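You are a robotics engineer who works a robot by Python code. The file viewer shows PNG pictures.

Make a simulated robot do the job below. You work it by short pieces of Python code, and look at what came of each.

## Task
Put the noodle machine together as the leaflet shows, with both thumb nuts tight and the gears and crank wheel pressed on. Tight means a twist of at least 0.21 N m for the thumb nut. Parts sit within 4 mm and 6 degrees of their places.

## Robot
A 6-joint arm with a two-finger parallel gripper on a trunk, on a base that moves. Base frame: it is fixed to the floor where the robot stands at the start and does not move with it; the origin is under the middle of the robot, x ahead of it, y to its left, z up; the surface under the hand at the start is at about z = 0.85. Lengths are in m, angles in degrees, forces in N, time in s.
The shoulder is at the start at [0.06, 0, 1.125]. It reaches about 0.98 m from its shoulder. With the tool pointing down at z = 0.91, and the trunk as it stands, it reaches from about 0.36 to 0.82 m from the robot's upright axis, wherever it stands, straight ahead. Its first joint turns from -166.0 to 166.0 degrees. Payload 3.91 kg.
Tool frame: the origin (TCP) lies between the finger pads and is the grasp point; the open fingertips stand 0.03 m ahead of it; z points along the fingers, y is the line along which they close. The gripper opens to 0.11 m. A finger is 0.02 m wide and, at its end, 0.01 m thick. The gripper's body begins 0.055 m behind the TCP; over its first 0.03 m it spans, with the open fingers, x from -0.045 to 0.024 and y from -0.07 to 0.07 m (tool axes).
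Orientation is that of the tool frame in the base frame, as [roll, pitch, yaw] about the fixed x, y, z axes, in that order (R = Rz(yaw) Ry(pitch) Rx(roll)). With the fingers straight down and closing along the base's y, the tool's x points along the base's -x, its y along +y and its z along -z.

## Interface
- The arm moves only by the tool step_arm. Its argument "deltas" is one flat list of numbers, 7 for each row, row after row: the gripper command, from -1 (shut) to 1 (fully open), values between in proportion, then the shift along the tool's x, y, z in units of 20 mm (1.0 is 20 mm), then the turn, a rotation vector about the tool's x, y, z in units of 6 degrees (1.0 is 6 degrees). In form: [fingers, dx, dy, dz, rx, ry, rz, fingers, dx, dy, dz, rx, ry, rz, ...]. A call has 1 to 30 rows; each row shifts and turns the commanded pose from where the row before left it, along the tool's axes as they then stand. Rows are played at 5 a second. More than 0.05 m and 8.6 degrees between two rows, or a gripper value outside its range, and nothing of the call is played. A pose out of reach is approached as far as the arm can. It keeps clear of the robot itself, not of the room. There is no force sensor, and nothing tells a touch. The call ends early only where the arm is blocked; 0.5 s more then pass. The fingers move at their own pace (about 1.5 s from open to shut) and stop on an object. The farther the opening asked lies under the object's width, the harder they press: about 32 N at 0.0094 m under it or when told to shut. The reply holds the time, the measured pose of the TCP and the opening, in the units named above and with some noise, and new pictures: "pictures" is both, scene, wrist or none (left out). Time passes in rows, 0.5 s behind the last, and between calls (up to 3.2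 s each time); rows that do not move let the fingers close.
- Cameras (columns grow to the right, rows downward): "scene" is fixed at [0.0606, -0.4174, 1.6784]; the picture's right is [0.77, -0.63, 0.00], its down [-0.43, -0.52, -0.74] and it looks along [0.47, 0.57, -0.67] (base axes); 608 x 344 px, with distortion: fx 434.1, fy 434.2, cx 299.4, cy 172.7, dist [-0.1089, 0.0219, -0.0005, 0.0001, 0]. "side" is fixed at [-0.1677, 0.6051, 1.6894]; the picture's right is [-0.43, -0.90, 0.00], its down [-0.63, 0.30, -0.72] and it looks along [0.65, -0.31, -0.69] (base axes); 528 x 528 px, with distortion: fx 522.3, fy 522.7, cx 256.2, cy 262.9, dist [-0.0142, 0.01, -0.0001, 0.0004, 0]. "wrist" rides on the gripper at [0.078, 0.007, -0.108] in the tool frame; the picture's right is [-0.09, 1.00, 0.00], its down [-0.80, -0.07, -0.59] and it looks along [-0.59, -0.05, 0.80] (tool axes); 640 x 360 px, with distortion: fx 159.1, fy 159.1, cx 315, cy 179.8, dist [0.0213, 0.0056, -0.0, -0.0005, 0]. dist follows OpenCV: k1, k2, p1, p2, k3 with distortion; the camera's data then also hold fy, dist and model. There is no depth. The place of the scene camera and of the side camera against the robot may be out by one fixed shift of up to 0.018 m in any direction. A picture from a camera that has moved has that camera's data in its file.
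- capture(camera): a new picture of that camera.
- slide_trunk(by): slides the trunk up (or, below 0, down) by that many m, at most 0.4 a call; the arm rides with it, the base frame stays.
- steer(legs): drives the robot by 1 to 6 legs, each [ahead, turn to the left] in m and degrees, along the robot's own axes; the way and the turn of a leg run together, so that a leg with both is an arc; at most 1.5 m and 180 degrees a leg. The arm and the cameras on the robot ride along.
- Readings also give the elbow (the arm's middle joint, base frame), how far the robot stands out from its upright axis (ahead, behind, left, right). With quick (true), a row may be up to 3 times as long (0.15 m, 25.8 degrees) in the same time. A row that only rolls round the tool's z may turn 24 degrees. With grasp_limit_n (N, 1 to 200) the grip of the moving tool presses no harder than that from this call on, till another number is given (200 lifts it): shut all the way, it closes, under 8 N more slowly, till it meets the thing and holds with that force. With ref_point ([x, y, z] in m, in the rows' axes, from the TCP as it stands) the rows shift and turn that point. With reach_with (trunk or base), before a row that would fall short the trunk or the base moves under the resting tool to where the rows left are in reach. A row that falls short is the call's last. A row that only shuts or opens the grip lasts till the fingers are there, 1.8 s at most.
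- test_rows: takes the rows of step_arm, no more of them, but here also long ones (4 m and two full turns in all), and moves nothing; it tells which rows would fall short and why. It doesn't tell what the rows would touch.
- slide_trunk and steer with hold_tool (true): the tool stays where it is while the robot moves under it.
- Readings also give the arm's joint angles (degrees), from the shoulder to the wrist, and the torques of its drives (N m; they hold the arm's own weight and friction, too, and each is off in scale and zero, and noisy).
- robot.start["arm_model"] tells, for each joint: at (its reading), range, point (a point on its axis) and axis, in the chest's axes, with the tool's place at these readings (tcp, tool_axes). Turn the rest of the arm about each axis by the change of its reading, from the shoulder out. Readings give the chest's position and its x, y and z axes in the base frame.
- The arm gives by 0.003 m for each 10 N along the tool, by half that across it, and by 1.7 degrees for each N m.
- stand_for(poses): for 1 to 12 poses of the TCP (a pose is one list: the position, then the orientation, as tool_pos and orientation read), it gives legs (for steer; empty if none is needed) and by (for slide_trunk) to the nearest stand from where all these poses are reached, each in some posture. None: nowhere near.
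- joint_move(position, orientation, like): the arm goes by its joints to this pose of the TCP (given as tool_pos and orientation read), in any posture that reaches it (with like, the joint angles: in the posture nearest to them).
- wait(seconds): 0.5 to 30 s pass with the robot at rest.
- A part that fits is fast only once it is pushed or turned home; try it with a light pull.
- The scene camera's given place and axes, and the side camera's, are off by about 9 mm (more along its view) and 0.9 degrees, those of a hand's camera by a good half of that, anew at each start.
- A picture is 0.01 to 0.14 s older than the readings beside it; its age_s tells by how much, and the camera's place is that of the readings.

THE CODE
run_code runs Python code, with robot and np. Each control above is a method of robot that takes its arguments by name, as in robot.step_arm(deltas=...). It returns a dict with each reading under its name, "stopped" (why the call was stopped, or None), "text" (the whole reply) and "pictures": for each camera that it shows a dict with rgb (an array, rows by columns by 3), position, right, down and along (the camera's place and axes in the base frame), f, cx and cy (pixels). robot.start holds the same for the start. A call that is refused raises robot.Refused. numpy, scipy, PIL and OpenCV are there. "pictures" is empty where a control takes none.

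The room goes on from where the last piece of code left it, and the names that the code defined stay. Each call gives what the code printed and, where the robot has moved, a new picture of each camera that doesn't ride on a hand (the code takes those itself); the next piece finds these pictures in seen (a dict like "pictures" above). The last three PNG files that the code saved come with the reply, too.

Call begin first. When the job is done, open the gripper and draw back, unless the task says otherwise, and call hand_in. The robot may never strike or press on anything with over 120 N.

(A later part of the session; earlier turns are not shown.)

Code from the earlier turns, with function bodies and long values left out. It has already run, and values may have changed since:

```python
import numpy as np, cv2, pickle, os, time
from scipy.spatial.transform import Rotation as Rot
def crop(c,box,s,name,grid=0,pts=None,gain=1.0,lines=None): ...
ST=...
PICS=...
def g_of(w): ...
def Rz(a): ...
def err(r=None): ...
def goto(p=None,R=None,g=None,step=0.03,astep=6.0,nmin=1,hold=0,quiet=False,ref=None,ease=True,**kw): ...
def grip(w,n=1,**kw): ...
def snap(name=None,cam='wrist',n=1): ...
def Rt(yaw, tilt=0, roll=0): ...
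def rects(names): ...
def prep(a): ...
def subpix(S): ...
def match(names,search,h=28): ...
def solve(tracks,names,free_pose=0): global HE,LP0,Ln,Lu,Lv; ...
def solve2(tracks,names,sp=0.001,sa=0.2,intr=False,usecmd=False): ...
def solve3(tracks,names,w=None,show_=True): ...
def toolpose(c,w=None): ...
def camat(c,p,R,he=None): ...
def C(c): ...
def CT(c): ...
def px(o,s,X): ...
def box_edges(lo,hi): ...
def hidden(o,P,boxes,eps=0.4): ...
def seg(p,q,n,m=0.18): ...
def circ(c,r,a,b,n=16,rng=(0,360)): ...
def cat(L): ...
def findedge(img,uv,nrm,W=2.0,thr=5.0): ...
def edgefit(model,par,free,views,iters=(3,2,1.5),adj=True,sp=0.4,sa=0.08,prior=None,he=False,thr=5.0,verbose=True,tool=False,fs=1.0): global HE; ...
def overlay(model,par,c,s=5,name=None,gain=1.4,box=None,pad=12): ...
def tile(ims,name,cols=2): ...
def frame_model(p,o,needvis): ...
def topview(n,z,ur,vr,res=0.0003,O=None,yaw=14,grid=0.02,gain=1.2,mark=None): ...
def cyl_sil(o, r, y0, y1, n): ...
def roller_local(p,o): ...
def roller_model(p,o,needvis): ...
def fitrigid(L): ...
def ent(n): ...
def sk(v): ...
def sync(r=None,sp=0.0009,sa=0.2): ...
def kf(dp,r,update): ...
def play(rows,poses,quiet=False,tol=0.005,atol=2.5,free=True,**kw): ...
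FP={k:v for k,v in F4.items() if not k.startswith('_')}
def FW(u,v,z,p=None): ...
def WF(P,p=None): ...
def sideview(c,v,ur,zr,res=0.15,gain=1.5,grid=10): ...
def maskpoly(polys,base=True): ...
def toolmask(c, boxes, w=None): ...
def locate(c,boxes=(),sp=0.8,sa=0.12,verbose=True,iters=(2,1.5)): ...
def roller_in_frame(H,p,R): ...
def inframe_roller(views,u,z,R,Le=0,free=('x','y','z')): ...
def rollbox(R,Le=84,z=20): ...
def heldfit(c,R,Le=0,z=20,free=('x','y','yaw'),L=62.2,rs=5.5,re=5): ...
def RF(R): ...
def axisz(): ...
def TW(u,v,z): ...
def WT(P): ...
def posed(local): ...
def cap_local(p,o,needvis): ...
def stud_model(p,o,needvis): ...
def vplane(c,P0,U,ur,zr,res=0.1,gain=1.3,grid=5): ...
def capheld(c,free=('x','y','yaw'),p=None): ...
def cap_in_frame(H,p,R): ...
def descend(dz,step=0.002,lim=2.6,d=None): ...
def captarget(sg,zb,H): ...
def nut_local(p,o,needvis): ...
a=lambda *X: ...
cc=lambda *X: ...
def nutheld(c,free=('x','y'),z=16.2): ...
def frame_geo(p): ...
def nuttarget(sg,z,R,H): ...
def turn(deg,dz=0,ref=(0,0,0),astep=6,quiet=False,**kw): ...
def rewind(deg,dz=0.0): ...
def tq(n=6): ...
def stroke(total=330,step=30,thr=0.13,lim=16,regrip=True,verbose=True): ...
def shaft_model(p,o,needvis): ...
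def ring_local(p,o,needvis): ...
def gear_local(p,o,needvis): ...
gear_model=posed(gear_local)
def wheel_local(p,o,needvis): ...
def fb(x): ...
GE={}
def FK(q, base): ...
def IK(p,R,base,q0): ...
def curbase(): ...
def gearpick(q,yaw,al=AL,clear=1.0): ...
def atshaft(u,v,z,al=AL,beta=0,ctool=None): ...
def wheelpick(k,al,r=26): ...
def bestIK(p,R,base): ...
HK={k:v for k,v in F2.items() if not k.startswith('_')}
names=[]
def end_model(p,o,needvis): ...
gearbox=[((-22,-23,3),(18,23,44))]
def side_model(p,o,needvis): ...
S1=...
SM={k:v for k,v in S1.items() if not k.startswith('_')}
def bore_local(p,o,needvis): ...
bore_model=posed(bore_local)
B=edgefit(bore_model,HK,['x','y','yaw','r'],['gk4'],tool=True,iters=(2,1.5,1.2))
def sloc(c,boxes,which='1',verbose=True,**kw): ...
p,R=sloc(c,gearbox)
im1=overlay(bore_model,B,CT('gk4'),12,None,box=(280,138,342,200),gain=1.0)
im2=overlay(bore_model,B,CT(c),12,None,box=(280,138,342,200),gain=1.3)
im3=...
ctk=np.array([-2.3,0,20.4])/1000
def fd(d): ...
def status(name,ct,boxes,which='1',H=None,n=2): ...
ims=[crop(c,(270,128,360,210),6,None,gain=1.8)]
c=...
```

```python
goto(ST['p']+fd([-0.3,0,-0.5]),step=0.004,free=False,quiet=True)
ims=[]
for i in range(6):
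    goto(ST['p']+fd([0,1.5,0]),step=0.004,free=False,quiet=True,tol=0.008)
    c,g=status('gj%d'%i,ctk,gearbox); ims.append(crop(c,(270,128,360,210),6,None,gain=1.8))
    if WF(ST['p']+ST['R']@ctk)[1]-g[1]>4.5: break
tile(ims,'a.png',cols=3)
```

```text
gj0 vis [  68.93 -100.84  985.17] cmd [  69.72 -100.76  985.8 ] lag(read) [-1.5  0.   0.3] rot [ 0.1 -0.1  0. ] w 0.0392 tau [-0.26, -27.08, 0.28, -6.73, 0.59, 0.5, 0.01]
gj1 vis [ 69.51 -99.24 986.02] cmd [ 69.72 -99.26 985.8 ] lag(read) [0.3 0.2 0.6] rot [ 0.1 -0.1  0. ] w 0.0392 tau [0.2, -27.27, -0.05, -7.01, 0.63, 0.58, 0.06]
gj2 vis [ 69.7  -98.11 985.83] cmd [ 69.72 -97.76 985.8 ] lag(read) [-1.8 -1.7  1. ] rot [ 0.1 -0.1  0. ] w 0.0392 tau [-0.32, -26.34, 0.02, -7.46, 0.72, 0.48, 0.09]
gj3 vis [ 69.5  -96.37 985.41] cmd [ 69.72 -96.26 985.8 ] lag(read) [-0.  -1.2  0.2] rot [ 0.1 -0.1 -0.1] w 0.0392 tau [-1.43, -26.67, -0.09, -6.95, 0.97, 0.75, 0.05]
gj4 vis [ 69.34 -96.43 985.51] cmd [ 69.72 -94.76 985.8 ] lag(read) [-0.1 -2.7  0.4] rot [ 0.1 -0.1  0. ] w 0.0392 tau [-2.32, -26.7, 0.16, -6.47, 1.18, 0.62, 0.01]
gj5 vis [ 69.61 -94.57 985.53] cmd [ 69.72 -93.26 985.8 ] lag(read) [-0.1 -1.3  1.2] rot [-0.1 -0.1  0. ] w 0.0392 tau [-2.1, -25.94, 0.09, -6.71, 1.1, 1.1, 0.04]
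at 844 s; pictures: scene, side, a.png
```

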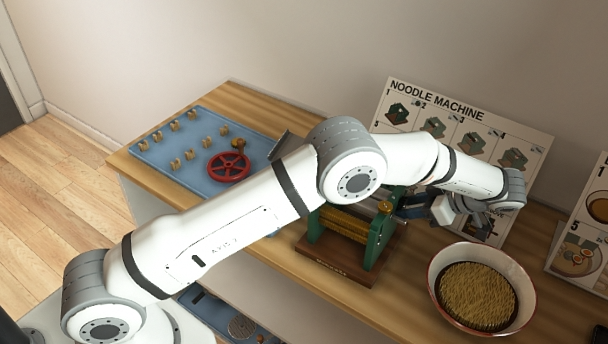

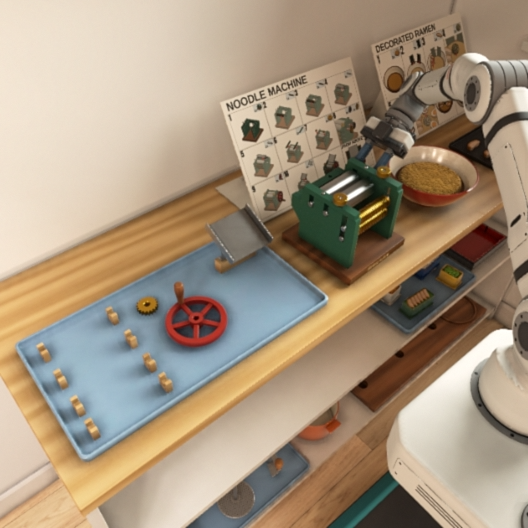

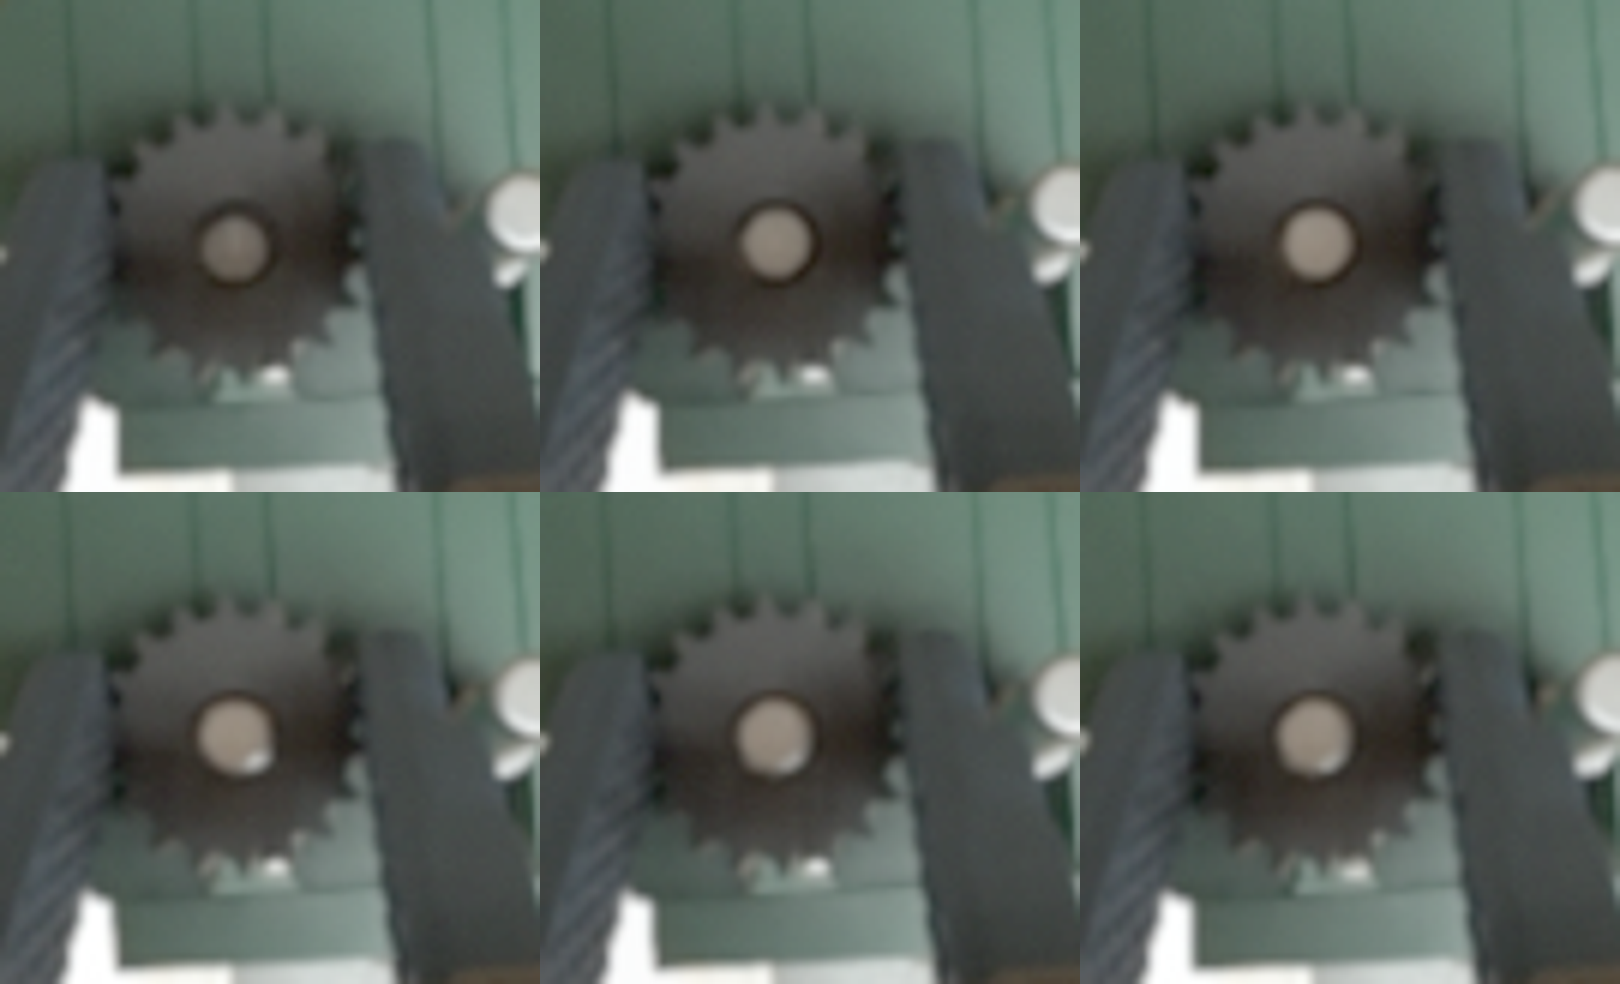

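```python
ims=[]
for i in range(6):
    goto(ST['p']+fd([0,1.5,0]),step=0.004,free=False,quiet=True,tol=0.012,atol=4)
    c,g=status('gl%d'%i,ctk,gearbox); ims.append(crop(c,(270,128,360,210),6,None,gain=1.8))
    if ST['last']['joint torques'][0]<-9: break
tile(ims,'a.png',cols=3)
```

```text
gl0 vis [ 69.59 -94.51 985.51] cmd [ 69.72 -91.76 985.8 ] lag(read) [-0.1 -2.8  1.2] rot [-0.1 -0.1  0. ] w 0.0392 tau [-2.99, -28.1, -0.15, -6.6, 1.34, 1.25, 0.08]
gl1 vis [ 69.49 -94.46 985.52] cmd [ 69.72 -90.26 985.8 ] lag(read) [-0.2 -4.3  1.2] rot [-0.1 -0.1  0.1] w 0.0392 tau [-4.91, -27.75, 0.16, -6.14, 1.7, 1.51, 0.11]
gl2 vis [ 69.35 -94.32 985.38] cmd [ 69.72 -88.76 985.8 ] lag(read) [-0.3 -5.7  1.3] rot [-0.2 -0.1  0.1] w 0.0392 tau [-6.97, -26.79, -0.05, -5.31, 1.93, 2.24, 0.1]
gl3 vis [ 69.34 -94.33 985.35] cmd [ 69.72 -87.26 985.8 ] lag(read) [-0.3 -7.1  1.3] rot [-0.2 -0.1  0. ] w 0.0392 tau [-8.91, -26.99, 0.0, -4.49, 2.29, 2.39, 0.09]
gl4 vis [ 69.33 -94.27 985.39] cmd [ 69.72 -85.76 985.8 ] lag(read) [-0.3 -8.6  1.4] rot [-0.4 -0.2 -0.1] w 0.0392 tau [-8.89, -26.31, 0.14, -3.64, 2.1, 2.73, 0.08]
gl5 vis [ 69.31 -94.16 985.37] cmd [ 69.72 -84.26 985.8 ] lag(read) [ -0.5 -10.    1.5] rot [-0.6 -0.2 -0.3] w 0.0392 tau [-11.05, -25.99, 0.12, -2.69, 2.59, 3.46, 0.07]
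at 846 s; pictures: scene, side, a.png
```

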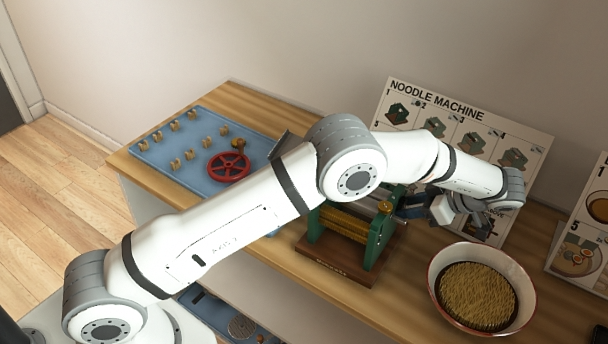

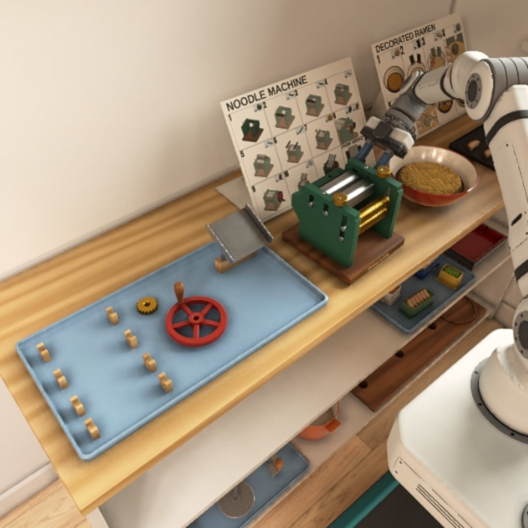

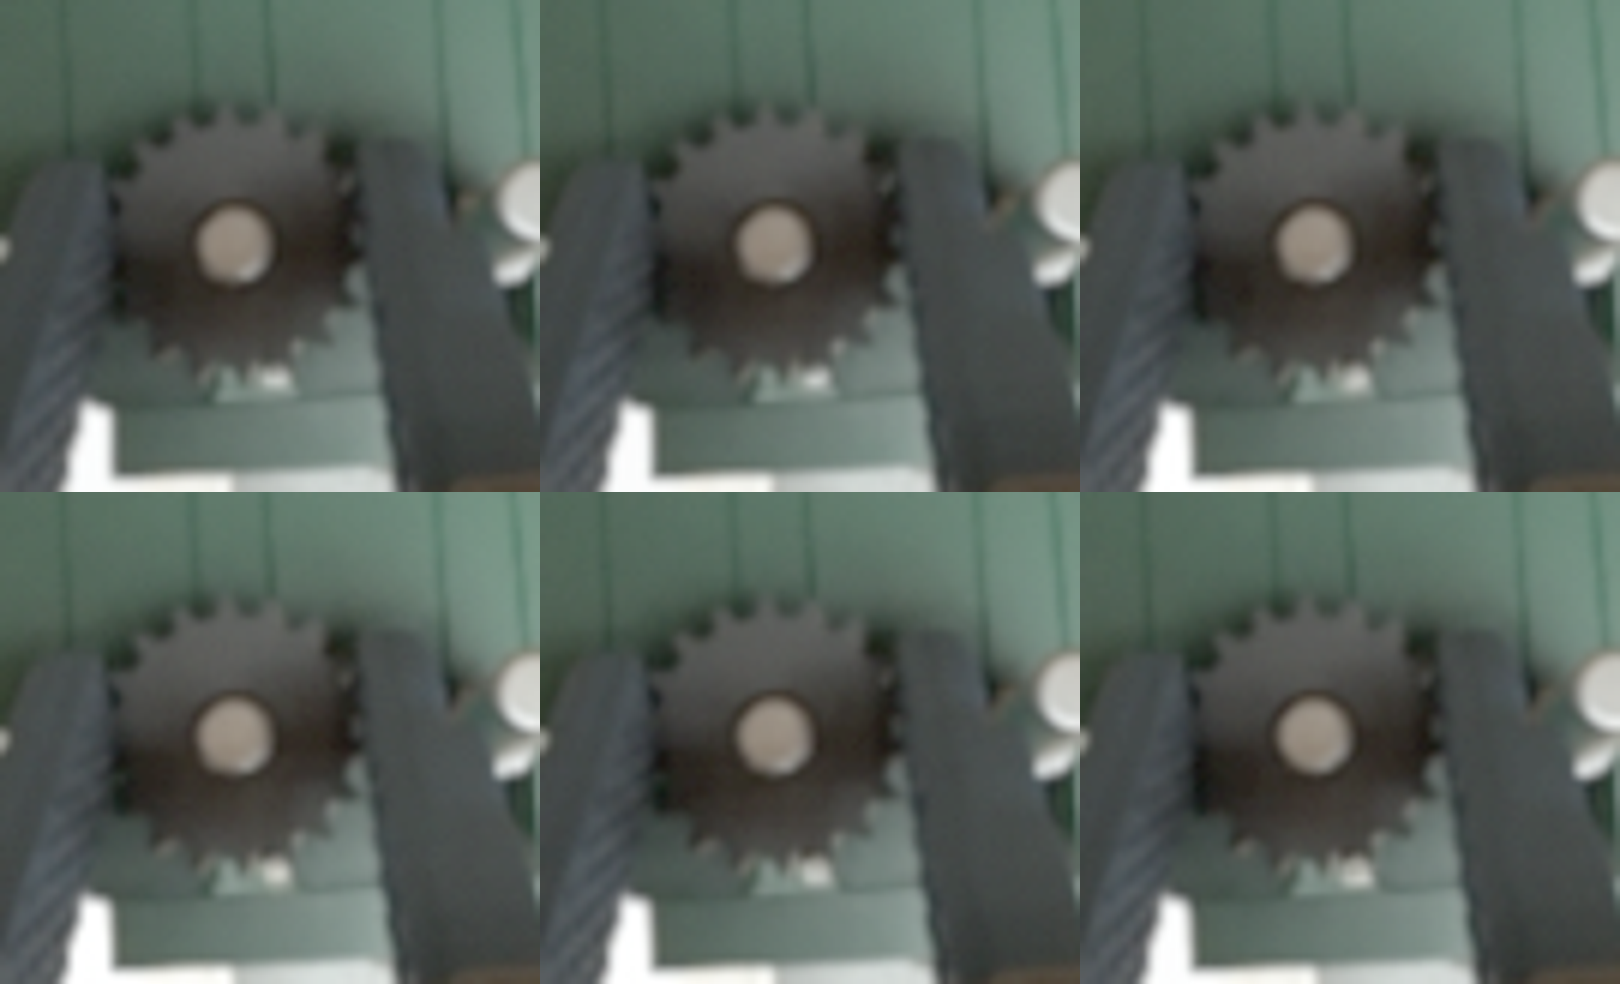

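```python
ims=[]
goto(ST['p']+fd([0,-10,0]),step=0.004,free=False,quiet=True,tol=0.012,atol=4)
c,g=status('gm',ctk,gearbox); ims.append(crop(c,(270,128,360,210),6,None,gain=1.8))
for i in range(5):
    goto(ST['p']+fd([0,-1.6,0]),step=0.004,free=False,quiet=True,tol=0.012,atol=4)
    c,g=status('gm%d'%i,ctk,gearbox); ims.append(crop(c,(270,128,360,210),6,None,gain=1.8))
    if ST['last']['joint torques'][0]>4.5 or g[1]<-101: break
tile(ims,'a.png',cols=3)
```

```text
gm vis [ 69.57 -94.44 985.46] cmd [ 69.72 -94.26 985.8 ] lag(read) [-0.2 -0.1  1.3] rot [-0.2  0.  -0.1] w 0.0392 tau [-0.47, -27.97, 0.1, -7.94, 1.06, 0.83, 0.04]
gm0 vis [ 69.87 -94.62 985.6 ] cmd [ 69.72 -95.86 985.8 ] lag(read) [0.1 1.3 1.2] rot [-0.1  0.   0.1] w 0.0392 tau [1.75, -28.14, 0.02, -8.25, 0.77, 0.6, 0.05]
gm1 vis [ 69.9  -96.   985.56] cmd [ 69.72 -97.46 985.8 ] lag(read) [ 0.3  0.9 -0.3] rot [-0.1  0.   0.1] w 0.0392 tau [1.88, -28.08, -0.18, -7.82, 0.47, 0.58, 0.03]
gm2 vis [ 69.89 -97.32 985.6 ] cmd [ 69.72 -99.06 985.8 ] lag(read) [-0.7  1.7  0.3] rot [-0.   0.   0.2] w 0.0392 tau [2.25, -27.63, 0.05, -7.83, 0.47, 0.45, 0.0]
gm3 vis [ 69.91 -97.53 985.6 ] cmd [  69.72 -100.66  985.8 ] lag(read) [-0.7  3.1  0.3] rot [-0.   0.   0.2] w 0.0392 tau [4.2, -27.6, 0.2, -9.09, 0.45, -0.27, 0.06]
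gm4 vis [  69.34 -102.39  985.8 ] cmd [  69.72 -102.26  985.8 ] lag(read) [ 0.3 -0.1  0.7] rot [-0.  -0.1  0.1] w 0.0392 tau [0.46, -26.74, 0.04, -7.35, 0.64, 0.71, 0.05]
at 849 s; pictures: scene, side, a.png
```

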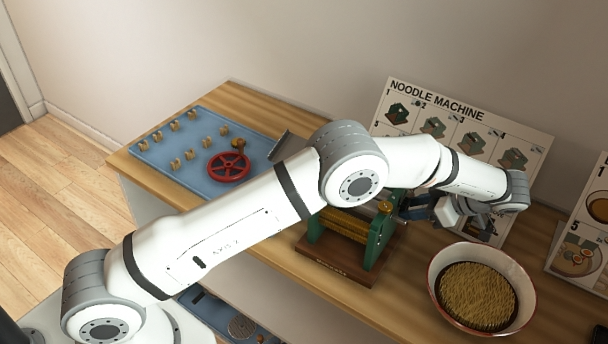

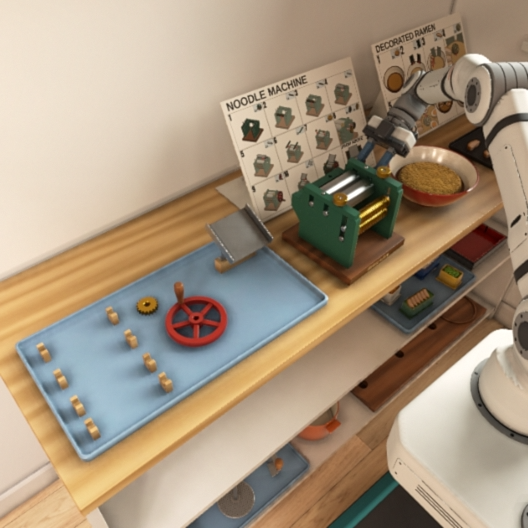

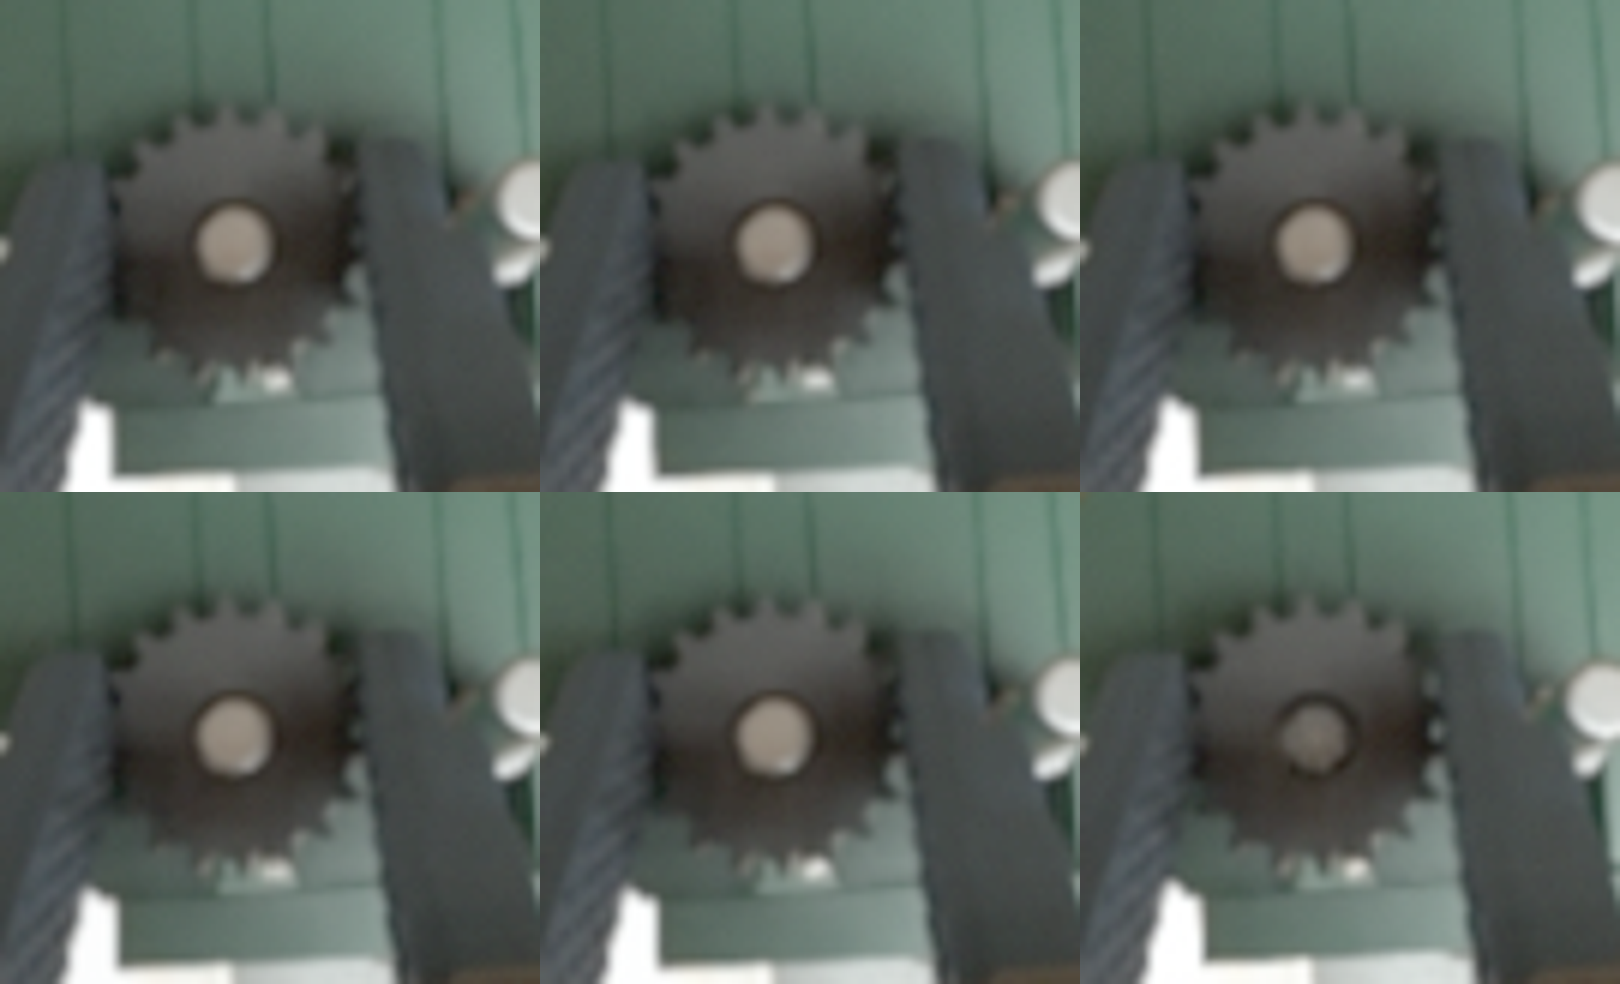

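```python
ims=[]
goto(ST['p']+fd([0,2,0]),step=0.004,free=False,quiet=True,tol=0.012,atol=4)
for i in range(16):
    goto(ST['p']+fd([0,1.0 if i<9 else 1.7,0]),step=0.004,free=False,quiet=True,tol=0.0145,atol=4)
    c,g=status('gn%d'%i,ctk,gearbox); ims.append(crop(c,(290,148,335,190),8,None,gain=1.5))
    if ST['last']['joint torques'][0]<-13.5: break
tile(ims,'a.png',cols=4)
```

```text
gn0 vis [ 69.78 -99.78 986.03] cmd [ 69.72 -99.26 985.8 ] lag(read) [ 0.1 -1.5  1. ] rot [-0.1  0.1  0.1] w 0.0392 tau [-0.99, -28.23, 0.03, -7.51, 1.08, 0.87, 0.06]
gn1 vis [ 69.44 -98.29 985.86] cmd [ 69.72 -98.26 985.8 ] lag(read) [-1.1  0.2  0.1] rot [-0.  -0.1  0. ] w 0.0392 tau [-0.29, -27.21, -0.04, -6.85, 0.74, 0.45, 0.04]
gn2 vis [ 69.14 -97.26 985.6 ] cmd [ 69.72 -97.26 985.8 ] lag(read) [-0.7 -0.6  0.7] rot [-0.   0.   0.1] w 0.0392 tau [-0.04, -26.87, 0.05, -7.53, 0.67, 0.66, 0.1]
gn3 vis [ 69.31 -97.25 985.84] cmd [ 69.72 -96.26 985.8 ] lag(read) [-0.3 -1.5  1. ] rot [-0.  -0.1 -0.1] w 0.0392 tau [-2.14, -27.18, -0.1, -6.53, 1.15, 0.95, 0.05]
gn4 vis [ 69.61 -96.61 985.57] cmd [ 69.72 -95.26 985.8 ] lag(read) [-0.3 -2.5  0.7] rot [-0.2  0.  -0. ] w 0.0392 tau [-2.62, -27.5, 0.0, -6.82, 1.2, 1.18, -0.02]
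gn5 vis [ 69.61 -95.51 985.44] cmd [ 69.72 -94.26 985.8 ] lag(read) [-0.1 -1.1 -0.4] rot [-0.2  0.  -0. ] w 0.0392 tau [-1.73, -27.31, -0.19, -7.41, 1.33, 1.25, 0.04]
gn6 vis [ 69.63 -94.57 985.5 ] cmd [ 69.72 -93.26 985.8 ] lag(read) [ 0.  -0.7 -0.8] rot [-0.2  0.  -0. ] w 0.0392 tau [-1.7, -27.48, -0.08, -7.33, 1.33, 1.23, 0.04]
gn7 vis [ 69.61 -94.33 985.44] cmd [ 69.72 -92.26 985.8 ] lag(read) [ 0.1 -1.6 -0.8] rot [-0.2  0.  -0. ] w 0.0392 tau [-2.71, -27.94, 0.25, -6.66, 1.35, 1.25, 0.05]
gn8 vis [ 69.19 -94.25 985.45] cmd [ 69.72 -91.26 985.8 ] lag(read) [-0.4 -2.5 -0.7] rot [-0.2 -0.1 -0.1] w 0.0392 tau [-3.26, -27.38, 0.16, -6.08, 1.54, 1.6, 0.07]
gn9 vis [ 69.15 -94.19 985.42] cmd [ 69.72 -89.56 985.8 ] lag(read) [-0.4 -4.2 -0.7] rot [-0.2 -0.1 -0.1] w 0.0392 tau [-6.57, -27.67, 0.0, -5.78, 1.97, 1.74, 0.08]
gn10 vis [ 68.98 -94.21 985.38] cmd [ 69.72 -87.86 985.8 ] lag(read) [-0.5 -6.7 -0.2] rot [-0.3 -0.1 -0.2] w 0.0392 tau [-8.9, -25.57, -0.01, -4.02, 2.16, 2.07, 0.03]
gn11 vis [ 68.91 -94.15 985.35] cmd [ 69.72 -86.16 985.8 ] lag(read) [-0.4 -8.3 -0.2] rot [-0.4 -0.2 -0.3] w 0.0392 tau [-10.57, -25.47, -0.01, -3.58, 2.37, 2.28, 0.07]
gn12 vis [ 68.94 -94.12 985.27] cmd [ 69.72 -84.46 985.8 ] lag(read) [ -0.5 -10.   -0.1] rot [-0.4 -0.1 -0.2] w 0.0392 tau [-11.9, -25.41, 0.02, -3.24, 2.67, 2.57, 0.12]
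gn13 vis [ 69.13 -93.94 985.31] cmd [ 69.72 -82.76 985.8 ] lag(read) [ -0.6 -11.4   0. ] rot [-0.7 -0.2 -0.3] w 0.0392 tau [-14.37, -26.53, 0.09, -3.05, 3.34, 3.54, 0.14]
at 856 s; pictures: scene, side, a.png
```

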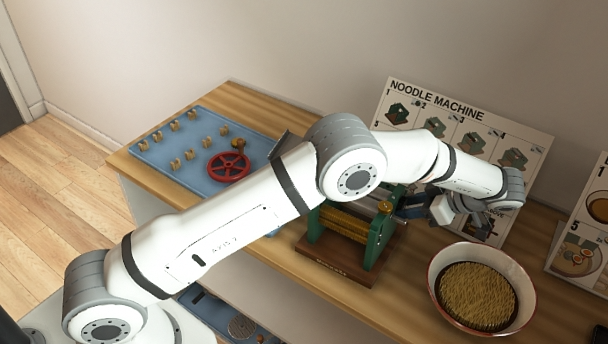

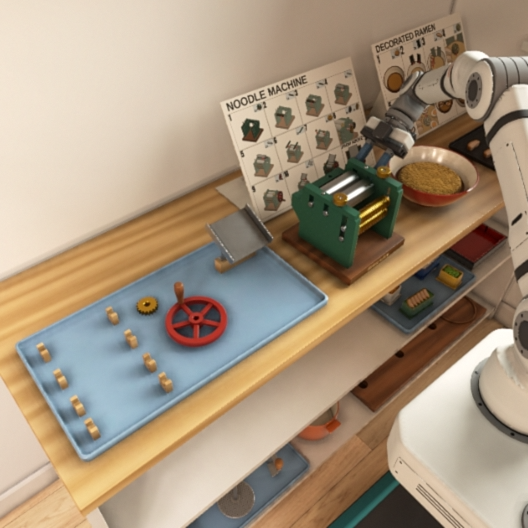

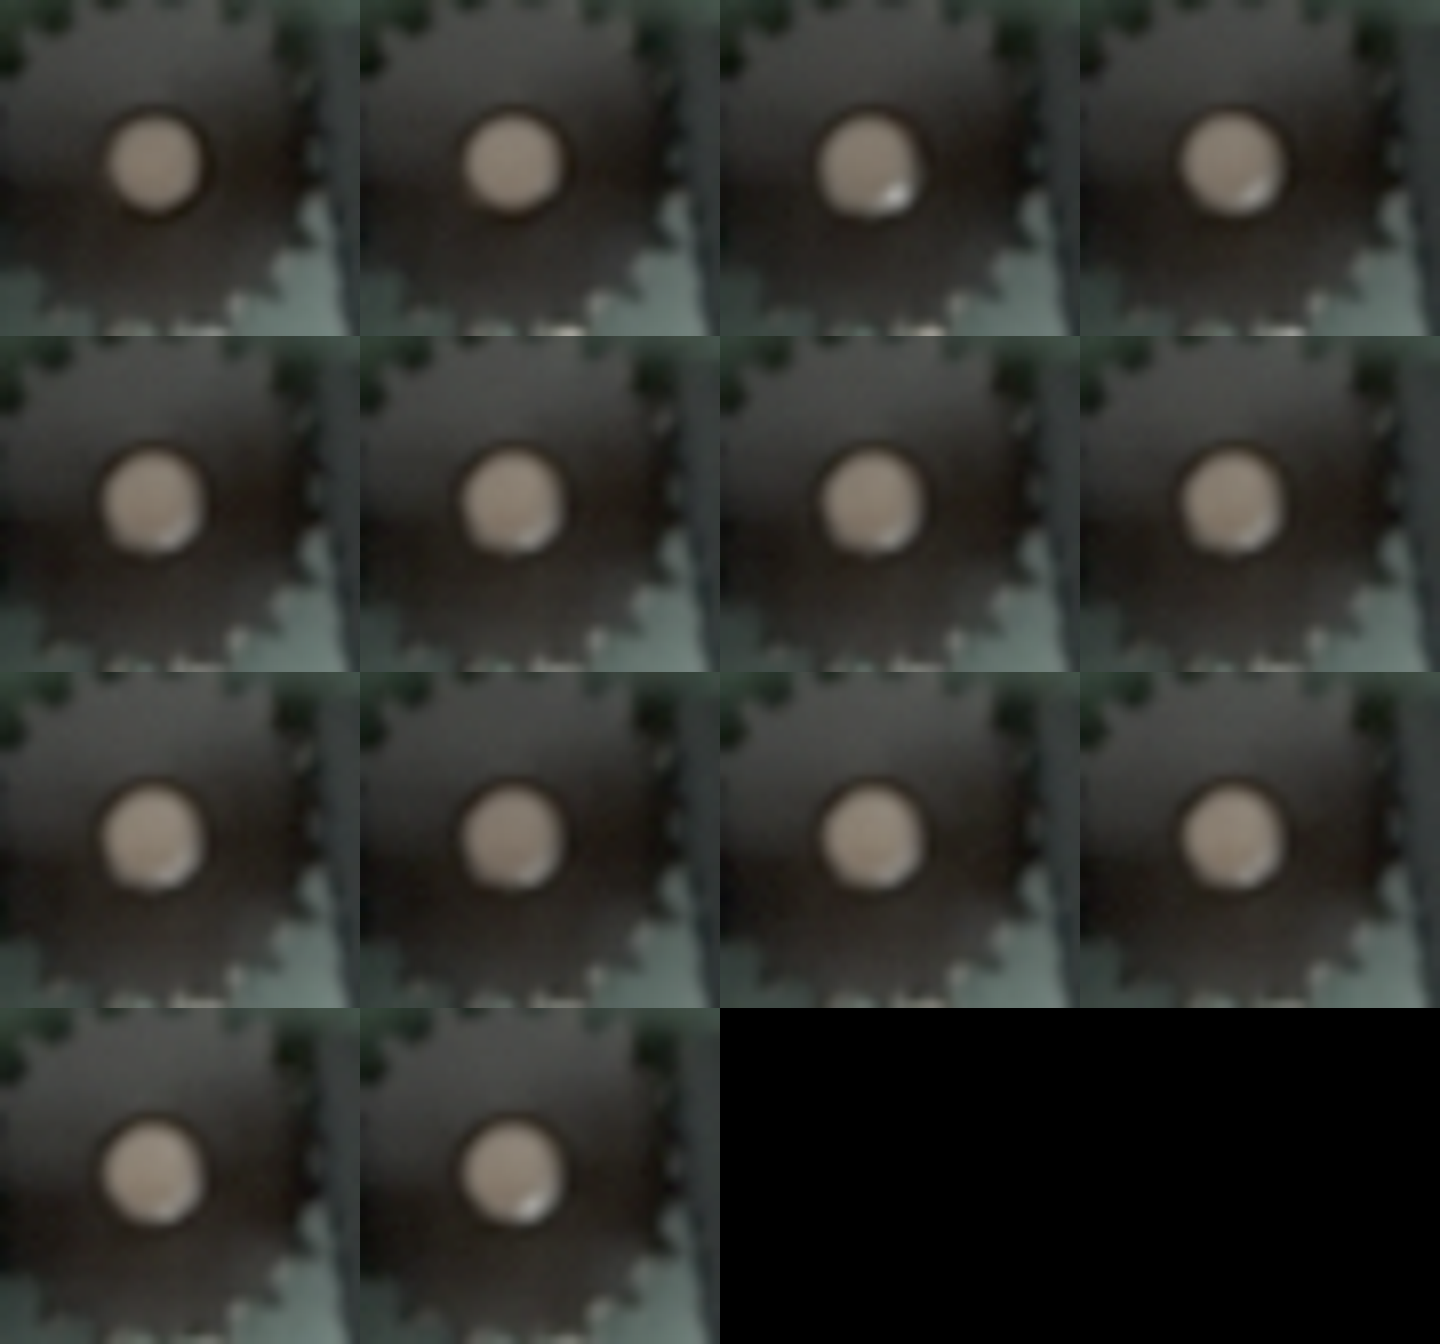

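```python
ims=[]
def gcmd(ct): return WF(ST['p']+ST['R']@ct)
goto(ST['p']+fd([0,-94.4-gcmd(ctk)[1],0]),step=0.004,free=False,quiet=True,tol=0.012,atol=4)
c,g=status('gm',ctk,gearbox); ims.append(crop(c,(290,148,335,190),8,None,gain=1.5))
for i in range(5):
    goto(ST['p']+fd([0,-1.0,0]),step=0.004,free=False,quiet=True,tol=0.012,atol=4)
    c,g=status('gm%d'%i,ctk,gearbox); ims.append(crop(c,(290,148,335,190),8,None,gain=1.5))
    if ST['last']['joint torques'][0]>3.0 or g[1]<-95.6: break
goto(ST['p']+fd([0,g[1]-gcmd(ctk)[1],0]),step=0.004,free=False,quiet=True)
c,g=status('gm9',ctk,gearbox); ims.append(crop(c,(290,148,335,190),8,None,gain=1.5))
tile(ims,'a.png',cols=4)
```

```text
gm vis [ 69.37 -94.24 985.52] cmd [ 69.72 -94.4  985.8 ] lag(read) [-0.2  0.1 -0.2] rot [-0.3  0.   0.1] w 0.0392 tau [0.75, -27.86, -0.23, -8.08, 1.17, 0.86, 0.05]
gm0 vis [ 69.6  -94.38 985.54] cmd [ 69.72 -95.4  985.8 ] lag(read) [ 0.1  0.9 -0.2] rot [-0.2  0.   0.1] w 0.0392 tau [2.1, -27.6, 0.05, -8.17, 0.8, 0.64, 0.01]
gm1 vis [ 70.02 -95.17 985.65] cmd [ 69.72 -96.4  985.8 ] lag(read) [0.9 0.8 1. ] rot [-0.1  0.   0.1] w 0.0392 tau [2.0, -28.04, -0.16, -7.77, 0.82, 0.17, 0.07]
gm2 vis [ 69.97 -95.23 985.65] cmd [ 69.72 -97.4  985.8 ] lag(read) [0.9 1.8 1. ] rot [-0.1 -0.1  0. ] w 0.0392 tau [3.24, -28.11, -0.07, -7.78, 0.41, 0.64, 0.04]
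gm9 vis [ 69.78 -95.37 985.62] cmd [ 69.72 -95.23 985.8 ] lag(read) [ 0.6 -0.6  1. ] rot [-0.1 -0.1  0.1] w 0.0392 tau [1.55, -27.64, 0.04, -7.29, 0.71, 0.87, 0.04]
at 859 s; pictures: scene, side, a.png
```

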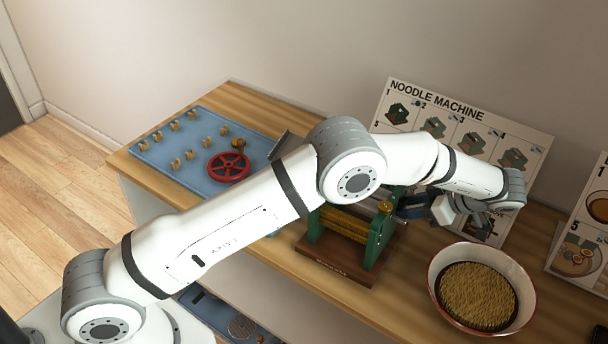

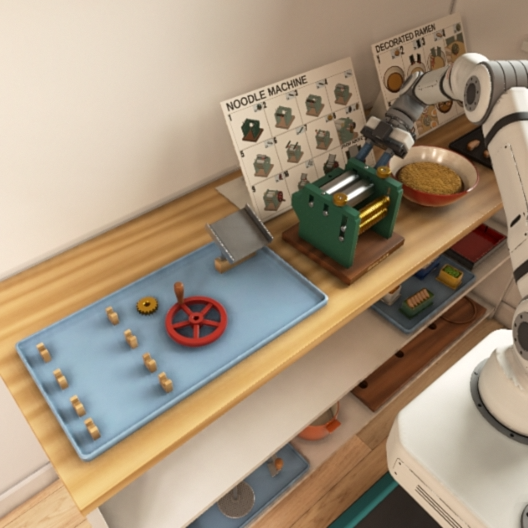

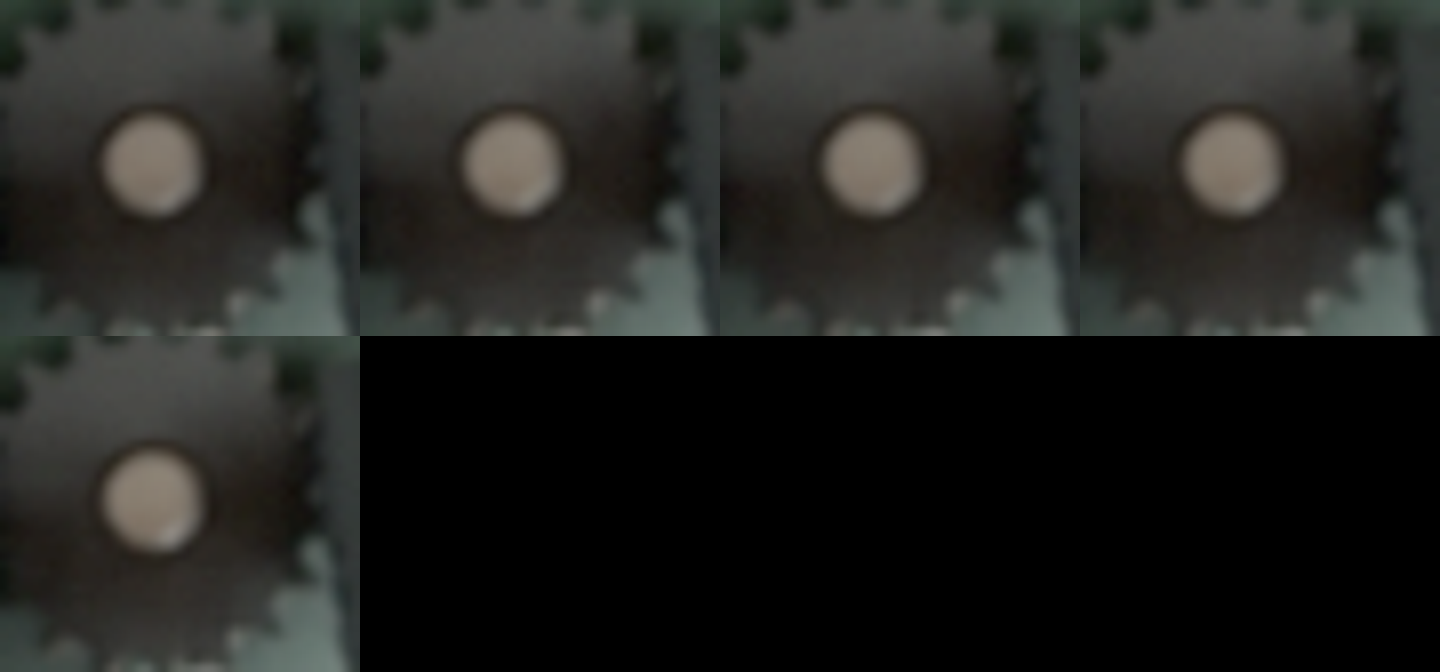

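```python
grip(0.0465,n=2,free=False)
c=snap('go0',n=2)
goto(ST['p']-ST['R'][:,2]*0.015,step=0.005,free=False)
goto(ST['p']-ST['R'][:,2]*0.035+[0,0,0.02],step=0.012)
c2=snap('go1',n=4); sloc(c2,[],which='1')
GK=dict(HK); pw=FW(69.7,-95.4,985.3)*1000; GK.update(x=pw[0],y=pw[1],z=pw[2],R0=PICS['go0']['cmd_R']@HK['R0'],r=5.6)
GK1=edgefit(gear_model,GK,['x','z','yaw'],[c2],adj=False,iters=(2,1.5)); print(WF(np.array([GK1['x'],GK1['y'],GK1['z']])/1000))
tile([crop(c,(260,110,380,220),7,None,gain=1.6),overlay(gear_model,GK1,C(c2),7,None,box=(260,60,380,170),gain=1.6)],'a.png')
```

```text
t 859.7 pos [0.6536, -0.0781, 0.9973] err mm [-0.7 -0.6  0.5] deg [-0.1 -0.1  0.1] w 0.0463 q [35.0, 60.3, 0.0, 61.1, 36.6, 94.3, -138.4] tau [0.29, -26.09, 0.01, -7.25, 0.66, 0.58, 0.09] 
t 860.8 pos [0.6573, -0.0895, 1.0068] err mm [-0.4 -1.   0.4] deg [-0.1 -0.1  0.1] w 0.0463 q [35.7, 60.6, 0.0, 58.7, 36.3, 96.3, -137.7] tau [0.22, -26.22, -0.04, -7.33, 0.63, 0.6, 0.08] 
t 862.3 pos [0.6657, -0.1146, 1.0502] err mm [-0.1 -0.5  1.1] deg [-0.1 -0.1  0.1] w 0.0463 q [37.3, 61.1, 0.0, 50.7, 36.1, 103.2, -134.4] tau [0.23, -26.48, -0.04, -7.34, 0.69, 0.53, 0.1] 
n 86 tool in frame [  69.67 -151.14 1050.82] cmd [  69.66 -150.72 1049.49] rot vs cmd [-0.11 -0.04 -0.  ]
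x=649.13(0.18) z=984.89(0.15) yaw=-0.10(0.47)
n [50] med px [0.25]
[ 69.7196 -95.4062 985.2368]
at 862 s; pictures: scene, side, a.png
```

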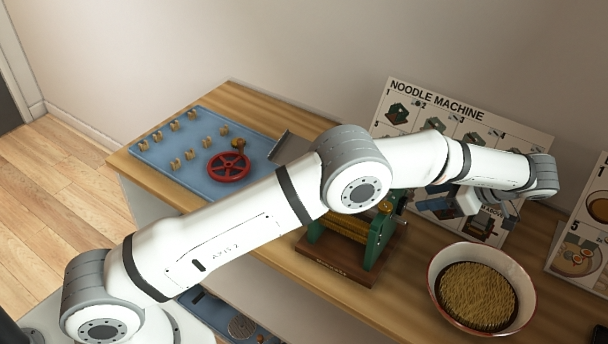

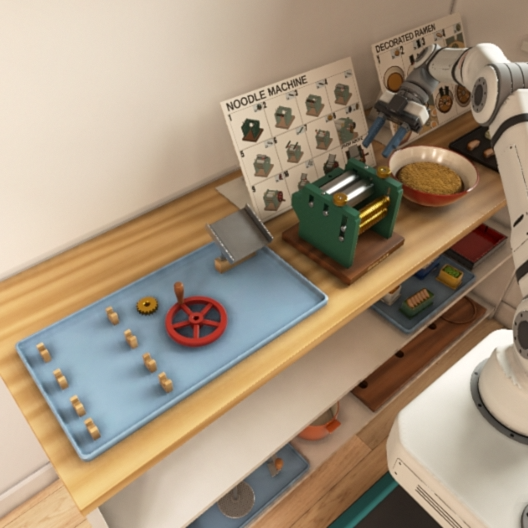

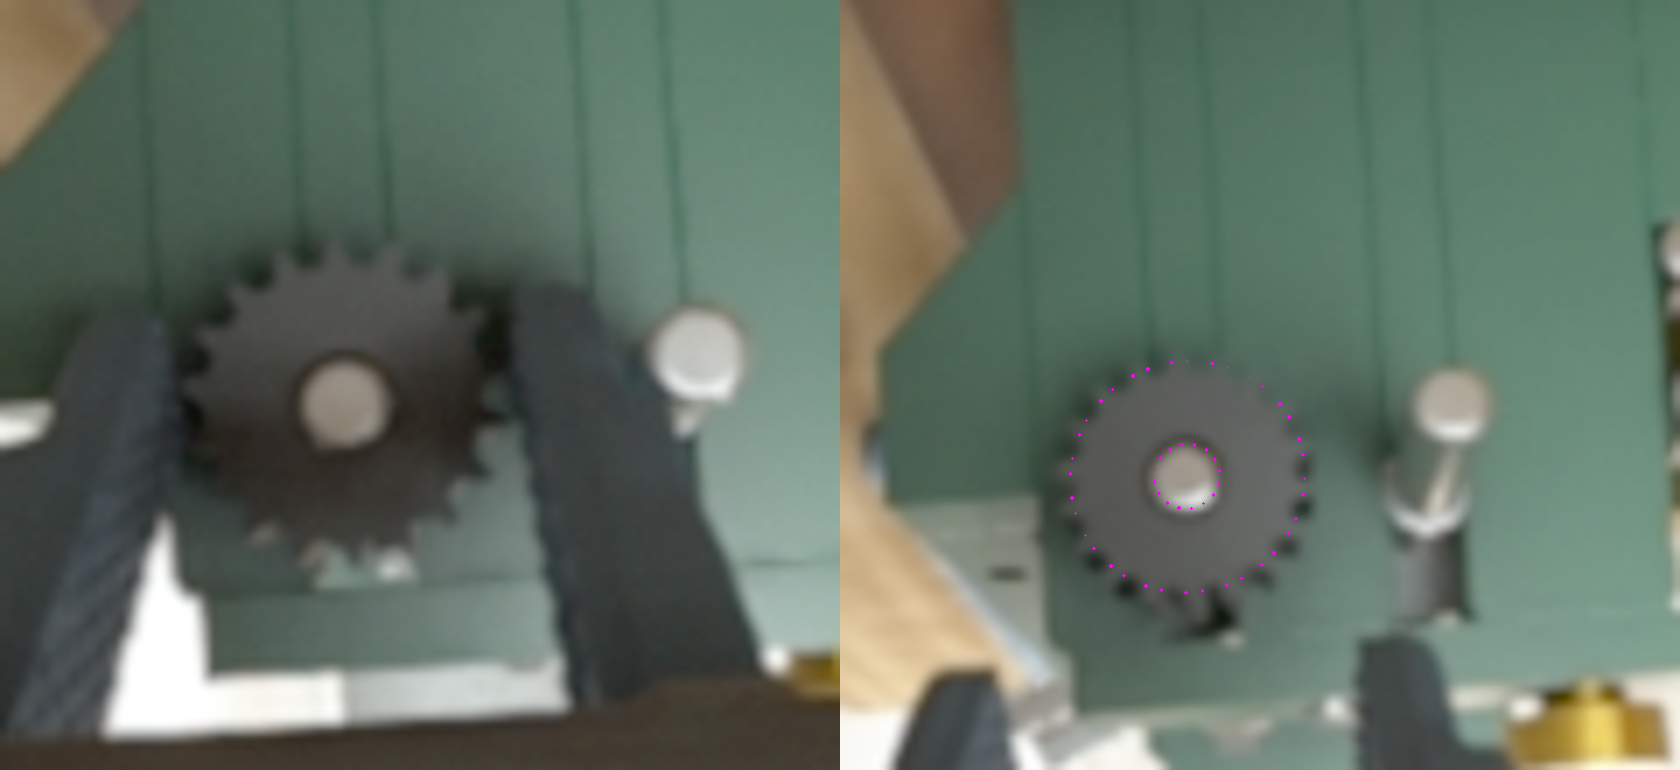

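```python
GKW={k:v for k,v in GK1.items() if not k.startswith('_')}
goto(FW(50,-160,1120),RF(Rt(90,20)),g=g_of(0.052),step=0.025,astep=5)
goto(FW(10,-120,1170),RF(Rt(95,0)),step=0.03,astep=5,quiet=True)
pg_,Rg_=gearpick(GE['g'],151.2)
b=curbase(); print(IK(pg_,Rg_,b,[-30,50,0,80,-30,60,-100]))
goto(TW(110,-60,1150),Rt(140,0),step=0.04,astep=5,quiet=True)
goto(pg_-Rg_[:,2]*0.09+[0,0,0.04],Rg_,step=0.03,astep=5)
c=snap('gg0',n=3)
F=edgefit(gear_model,GE['g'],['x','y','yaw'],['gg0'],adj=False,iters=(2,1.5))
print(F['x']-GE['g']['x'],F['y']-GE['g']['y'])
overlay(gear_model,GE['g'],C(c),4,'a.png',box=(160,20,480,280))
```

```text
t 864.2 pos [0.6492, -0.1303, 1.1212] err mm [-0.6 -1.2  1.3] deg [-0.   0.  -0.2] w 0.0524 q [33.5, 42.4, 0.0, 66.0, 15.8, 84.2, -130.6] tau [-0.3, -23.78, -0.11, -7.59, 0.26, 0.09, 0.1] 
(array([-39.4536,  62.4956,   0.    ,  71.5343, -52.4285,  53.4501, -62.4605]), np.float64(55.50439023119122))
t 871.4 pos [0.5113, 0.5285, 0.9968] err mm [-0.2 -0.6 -0.5] deg [-0.1  0.1 -0.1] w 0.0524 q [-44.8, 52.4, 0.0, 73.2, -46.7, 62.0, -67.1] tau [-0.03, -25.07, 0.1, -7.48, -0.48, 0.22, 0.07] 
x=570.51(0.27) y=496.57(0.22) yaw=9.91(0.77)
n [41] med px [0.4]
-1.1853081119976423 0.4674570799939488
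at 871 s; pictures: scene, side, a.png
```

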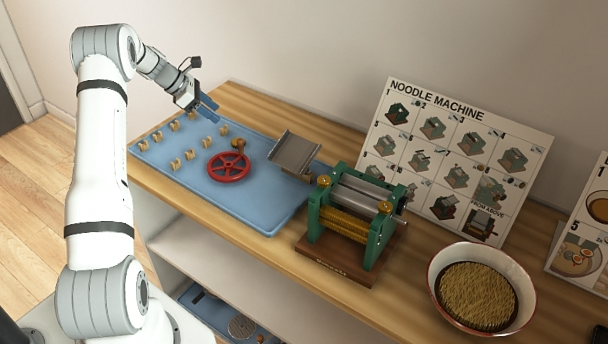

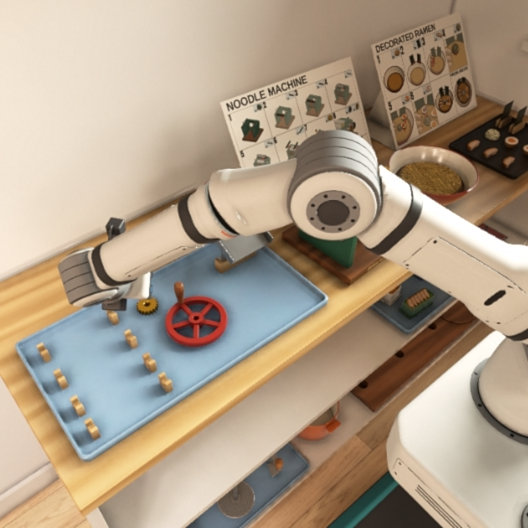

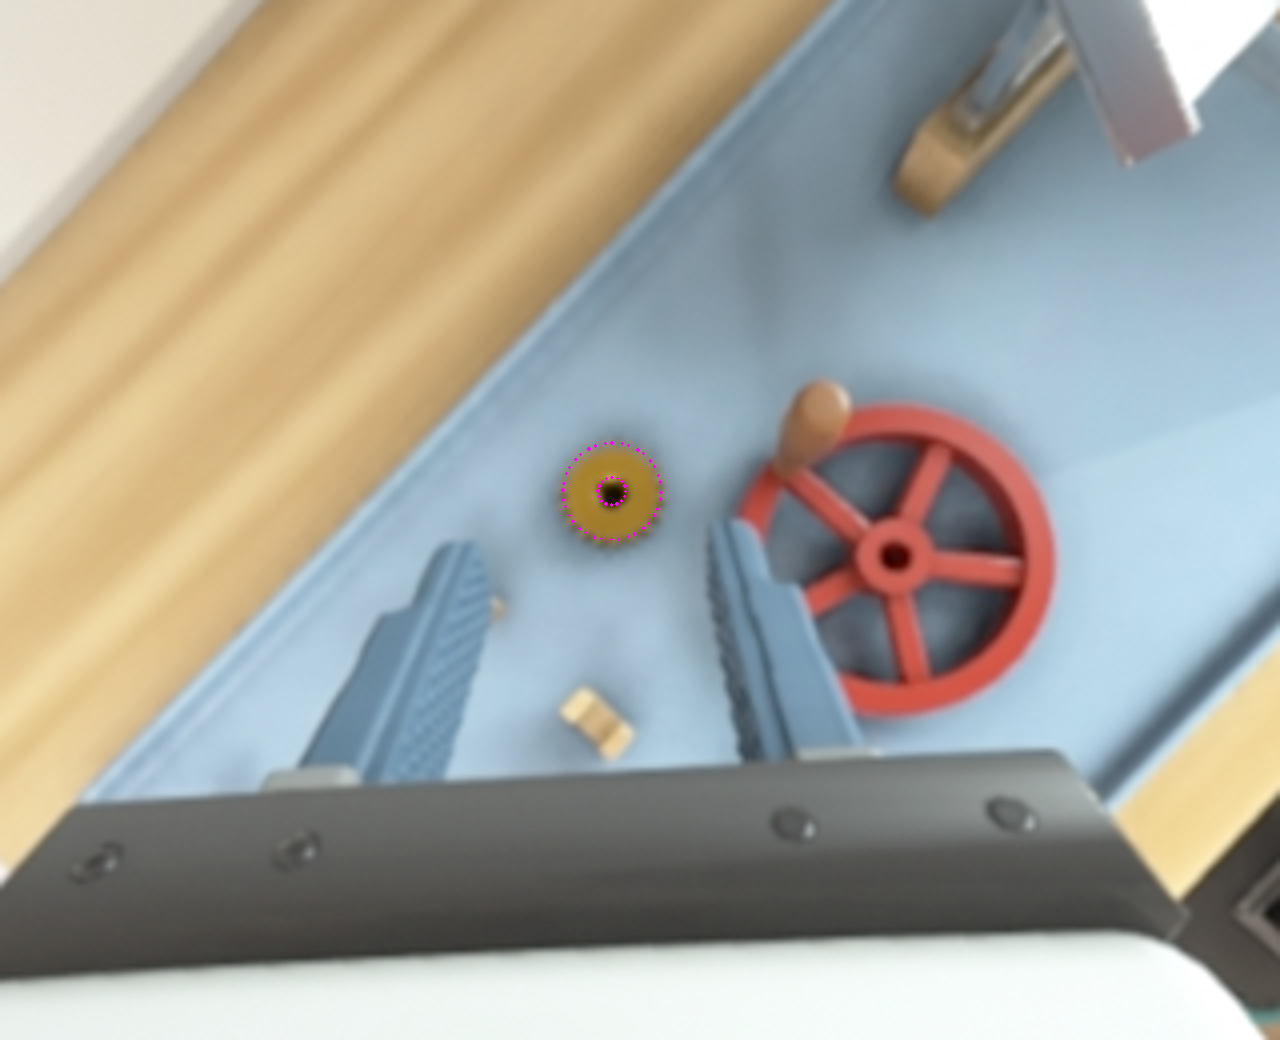

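```python
goto(pg_-Rg_[:,2]*0.045,Rg_,step=0.015,quiet=True)
c=snap('gg1',n=3)
F=edgefit(gear_model,GE['g'],['x','y','yaw'],['gg1'],adj=False,iters=(2,1.5))
goto(pg_-Rg_[:,2]*0.014,Rg_,step=0.008)
c=snap('gg2',n=3)
F=edgefit(gear_model,GE['g'],['x','y','yaw'],['gg2'],adj=False,iters=(2,1.5))
print(F['x']-GE['g']['x'],F['y']-GE['g']['y'])
overlay(gear_model,F,C(c),6,'a.png',box=(240,90,400,220))
```

```text
x=570.76(0.14) y=496.81(0.14) yaw=10.98(0.41)
n [51] med px [0.24]
t 874.5 pos [0.5531, 0.5054, 0.8983] err mm [-1.  -0.2 -0.9] deg [-0.1  0.  -0.2] w 0.0524 q [-40.6, 61.7, 0.0, 71.3, -51.4, 54.7, -63.0] tau [0.16, -26.48, -0.04, -6.97, -0.55, 0.18, 0.1] 
x=570.93(0.12) y=496.31(0.12) yaw=11.16(0.33)
n [52] med px [0.26]
-0.7593234736621071 0.2065913630813725
at 875 s; pictures: scene, side, a.png
```

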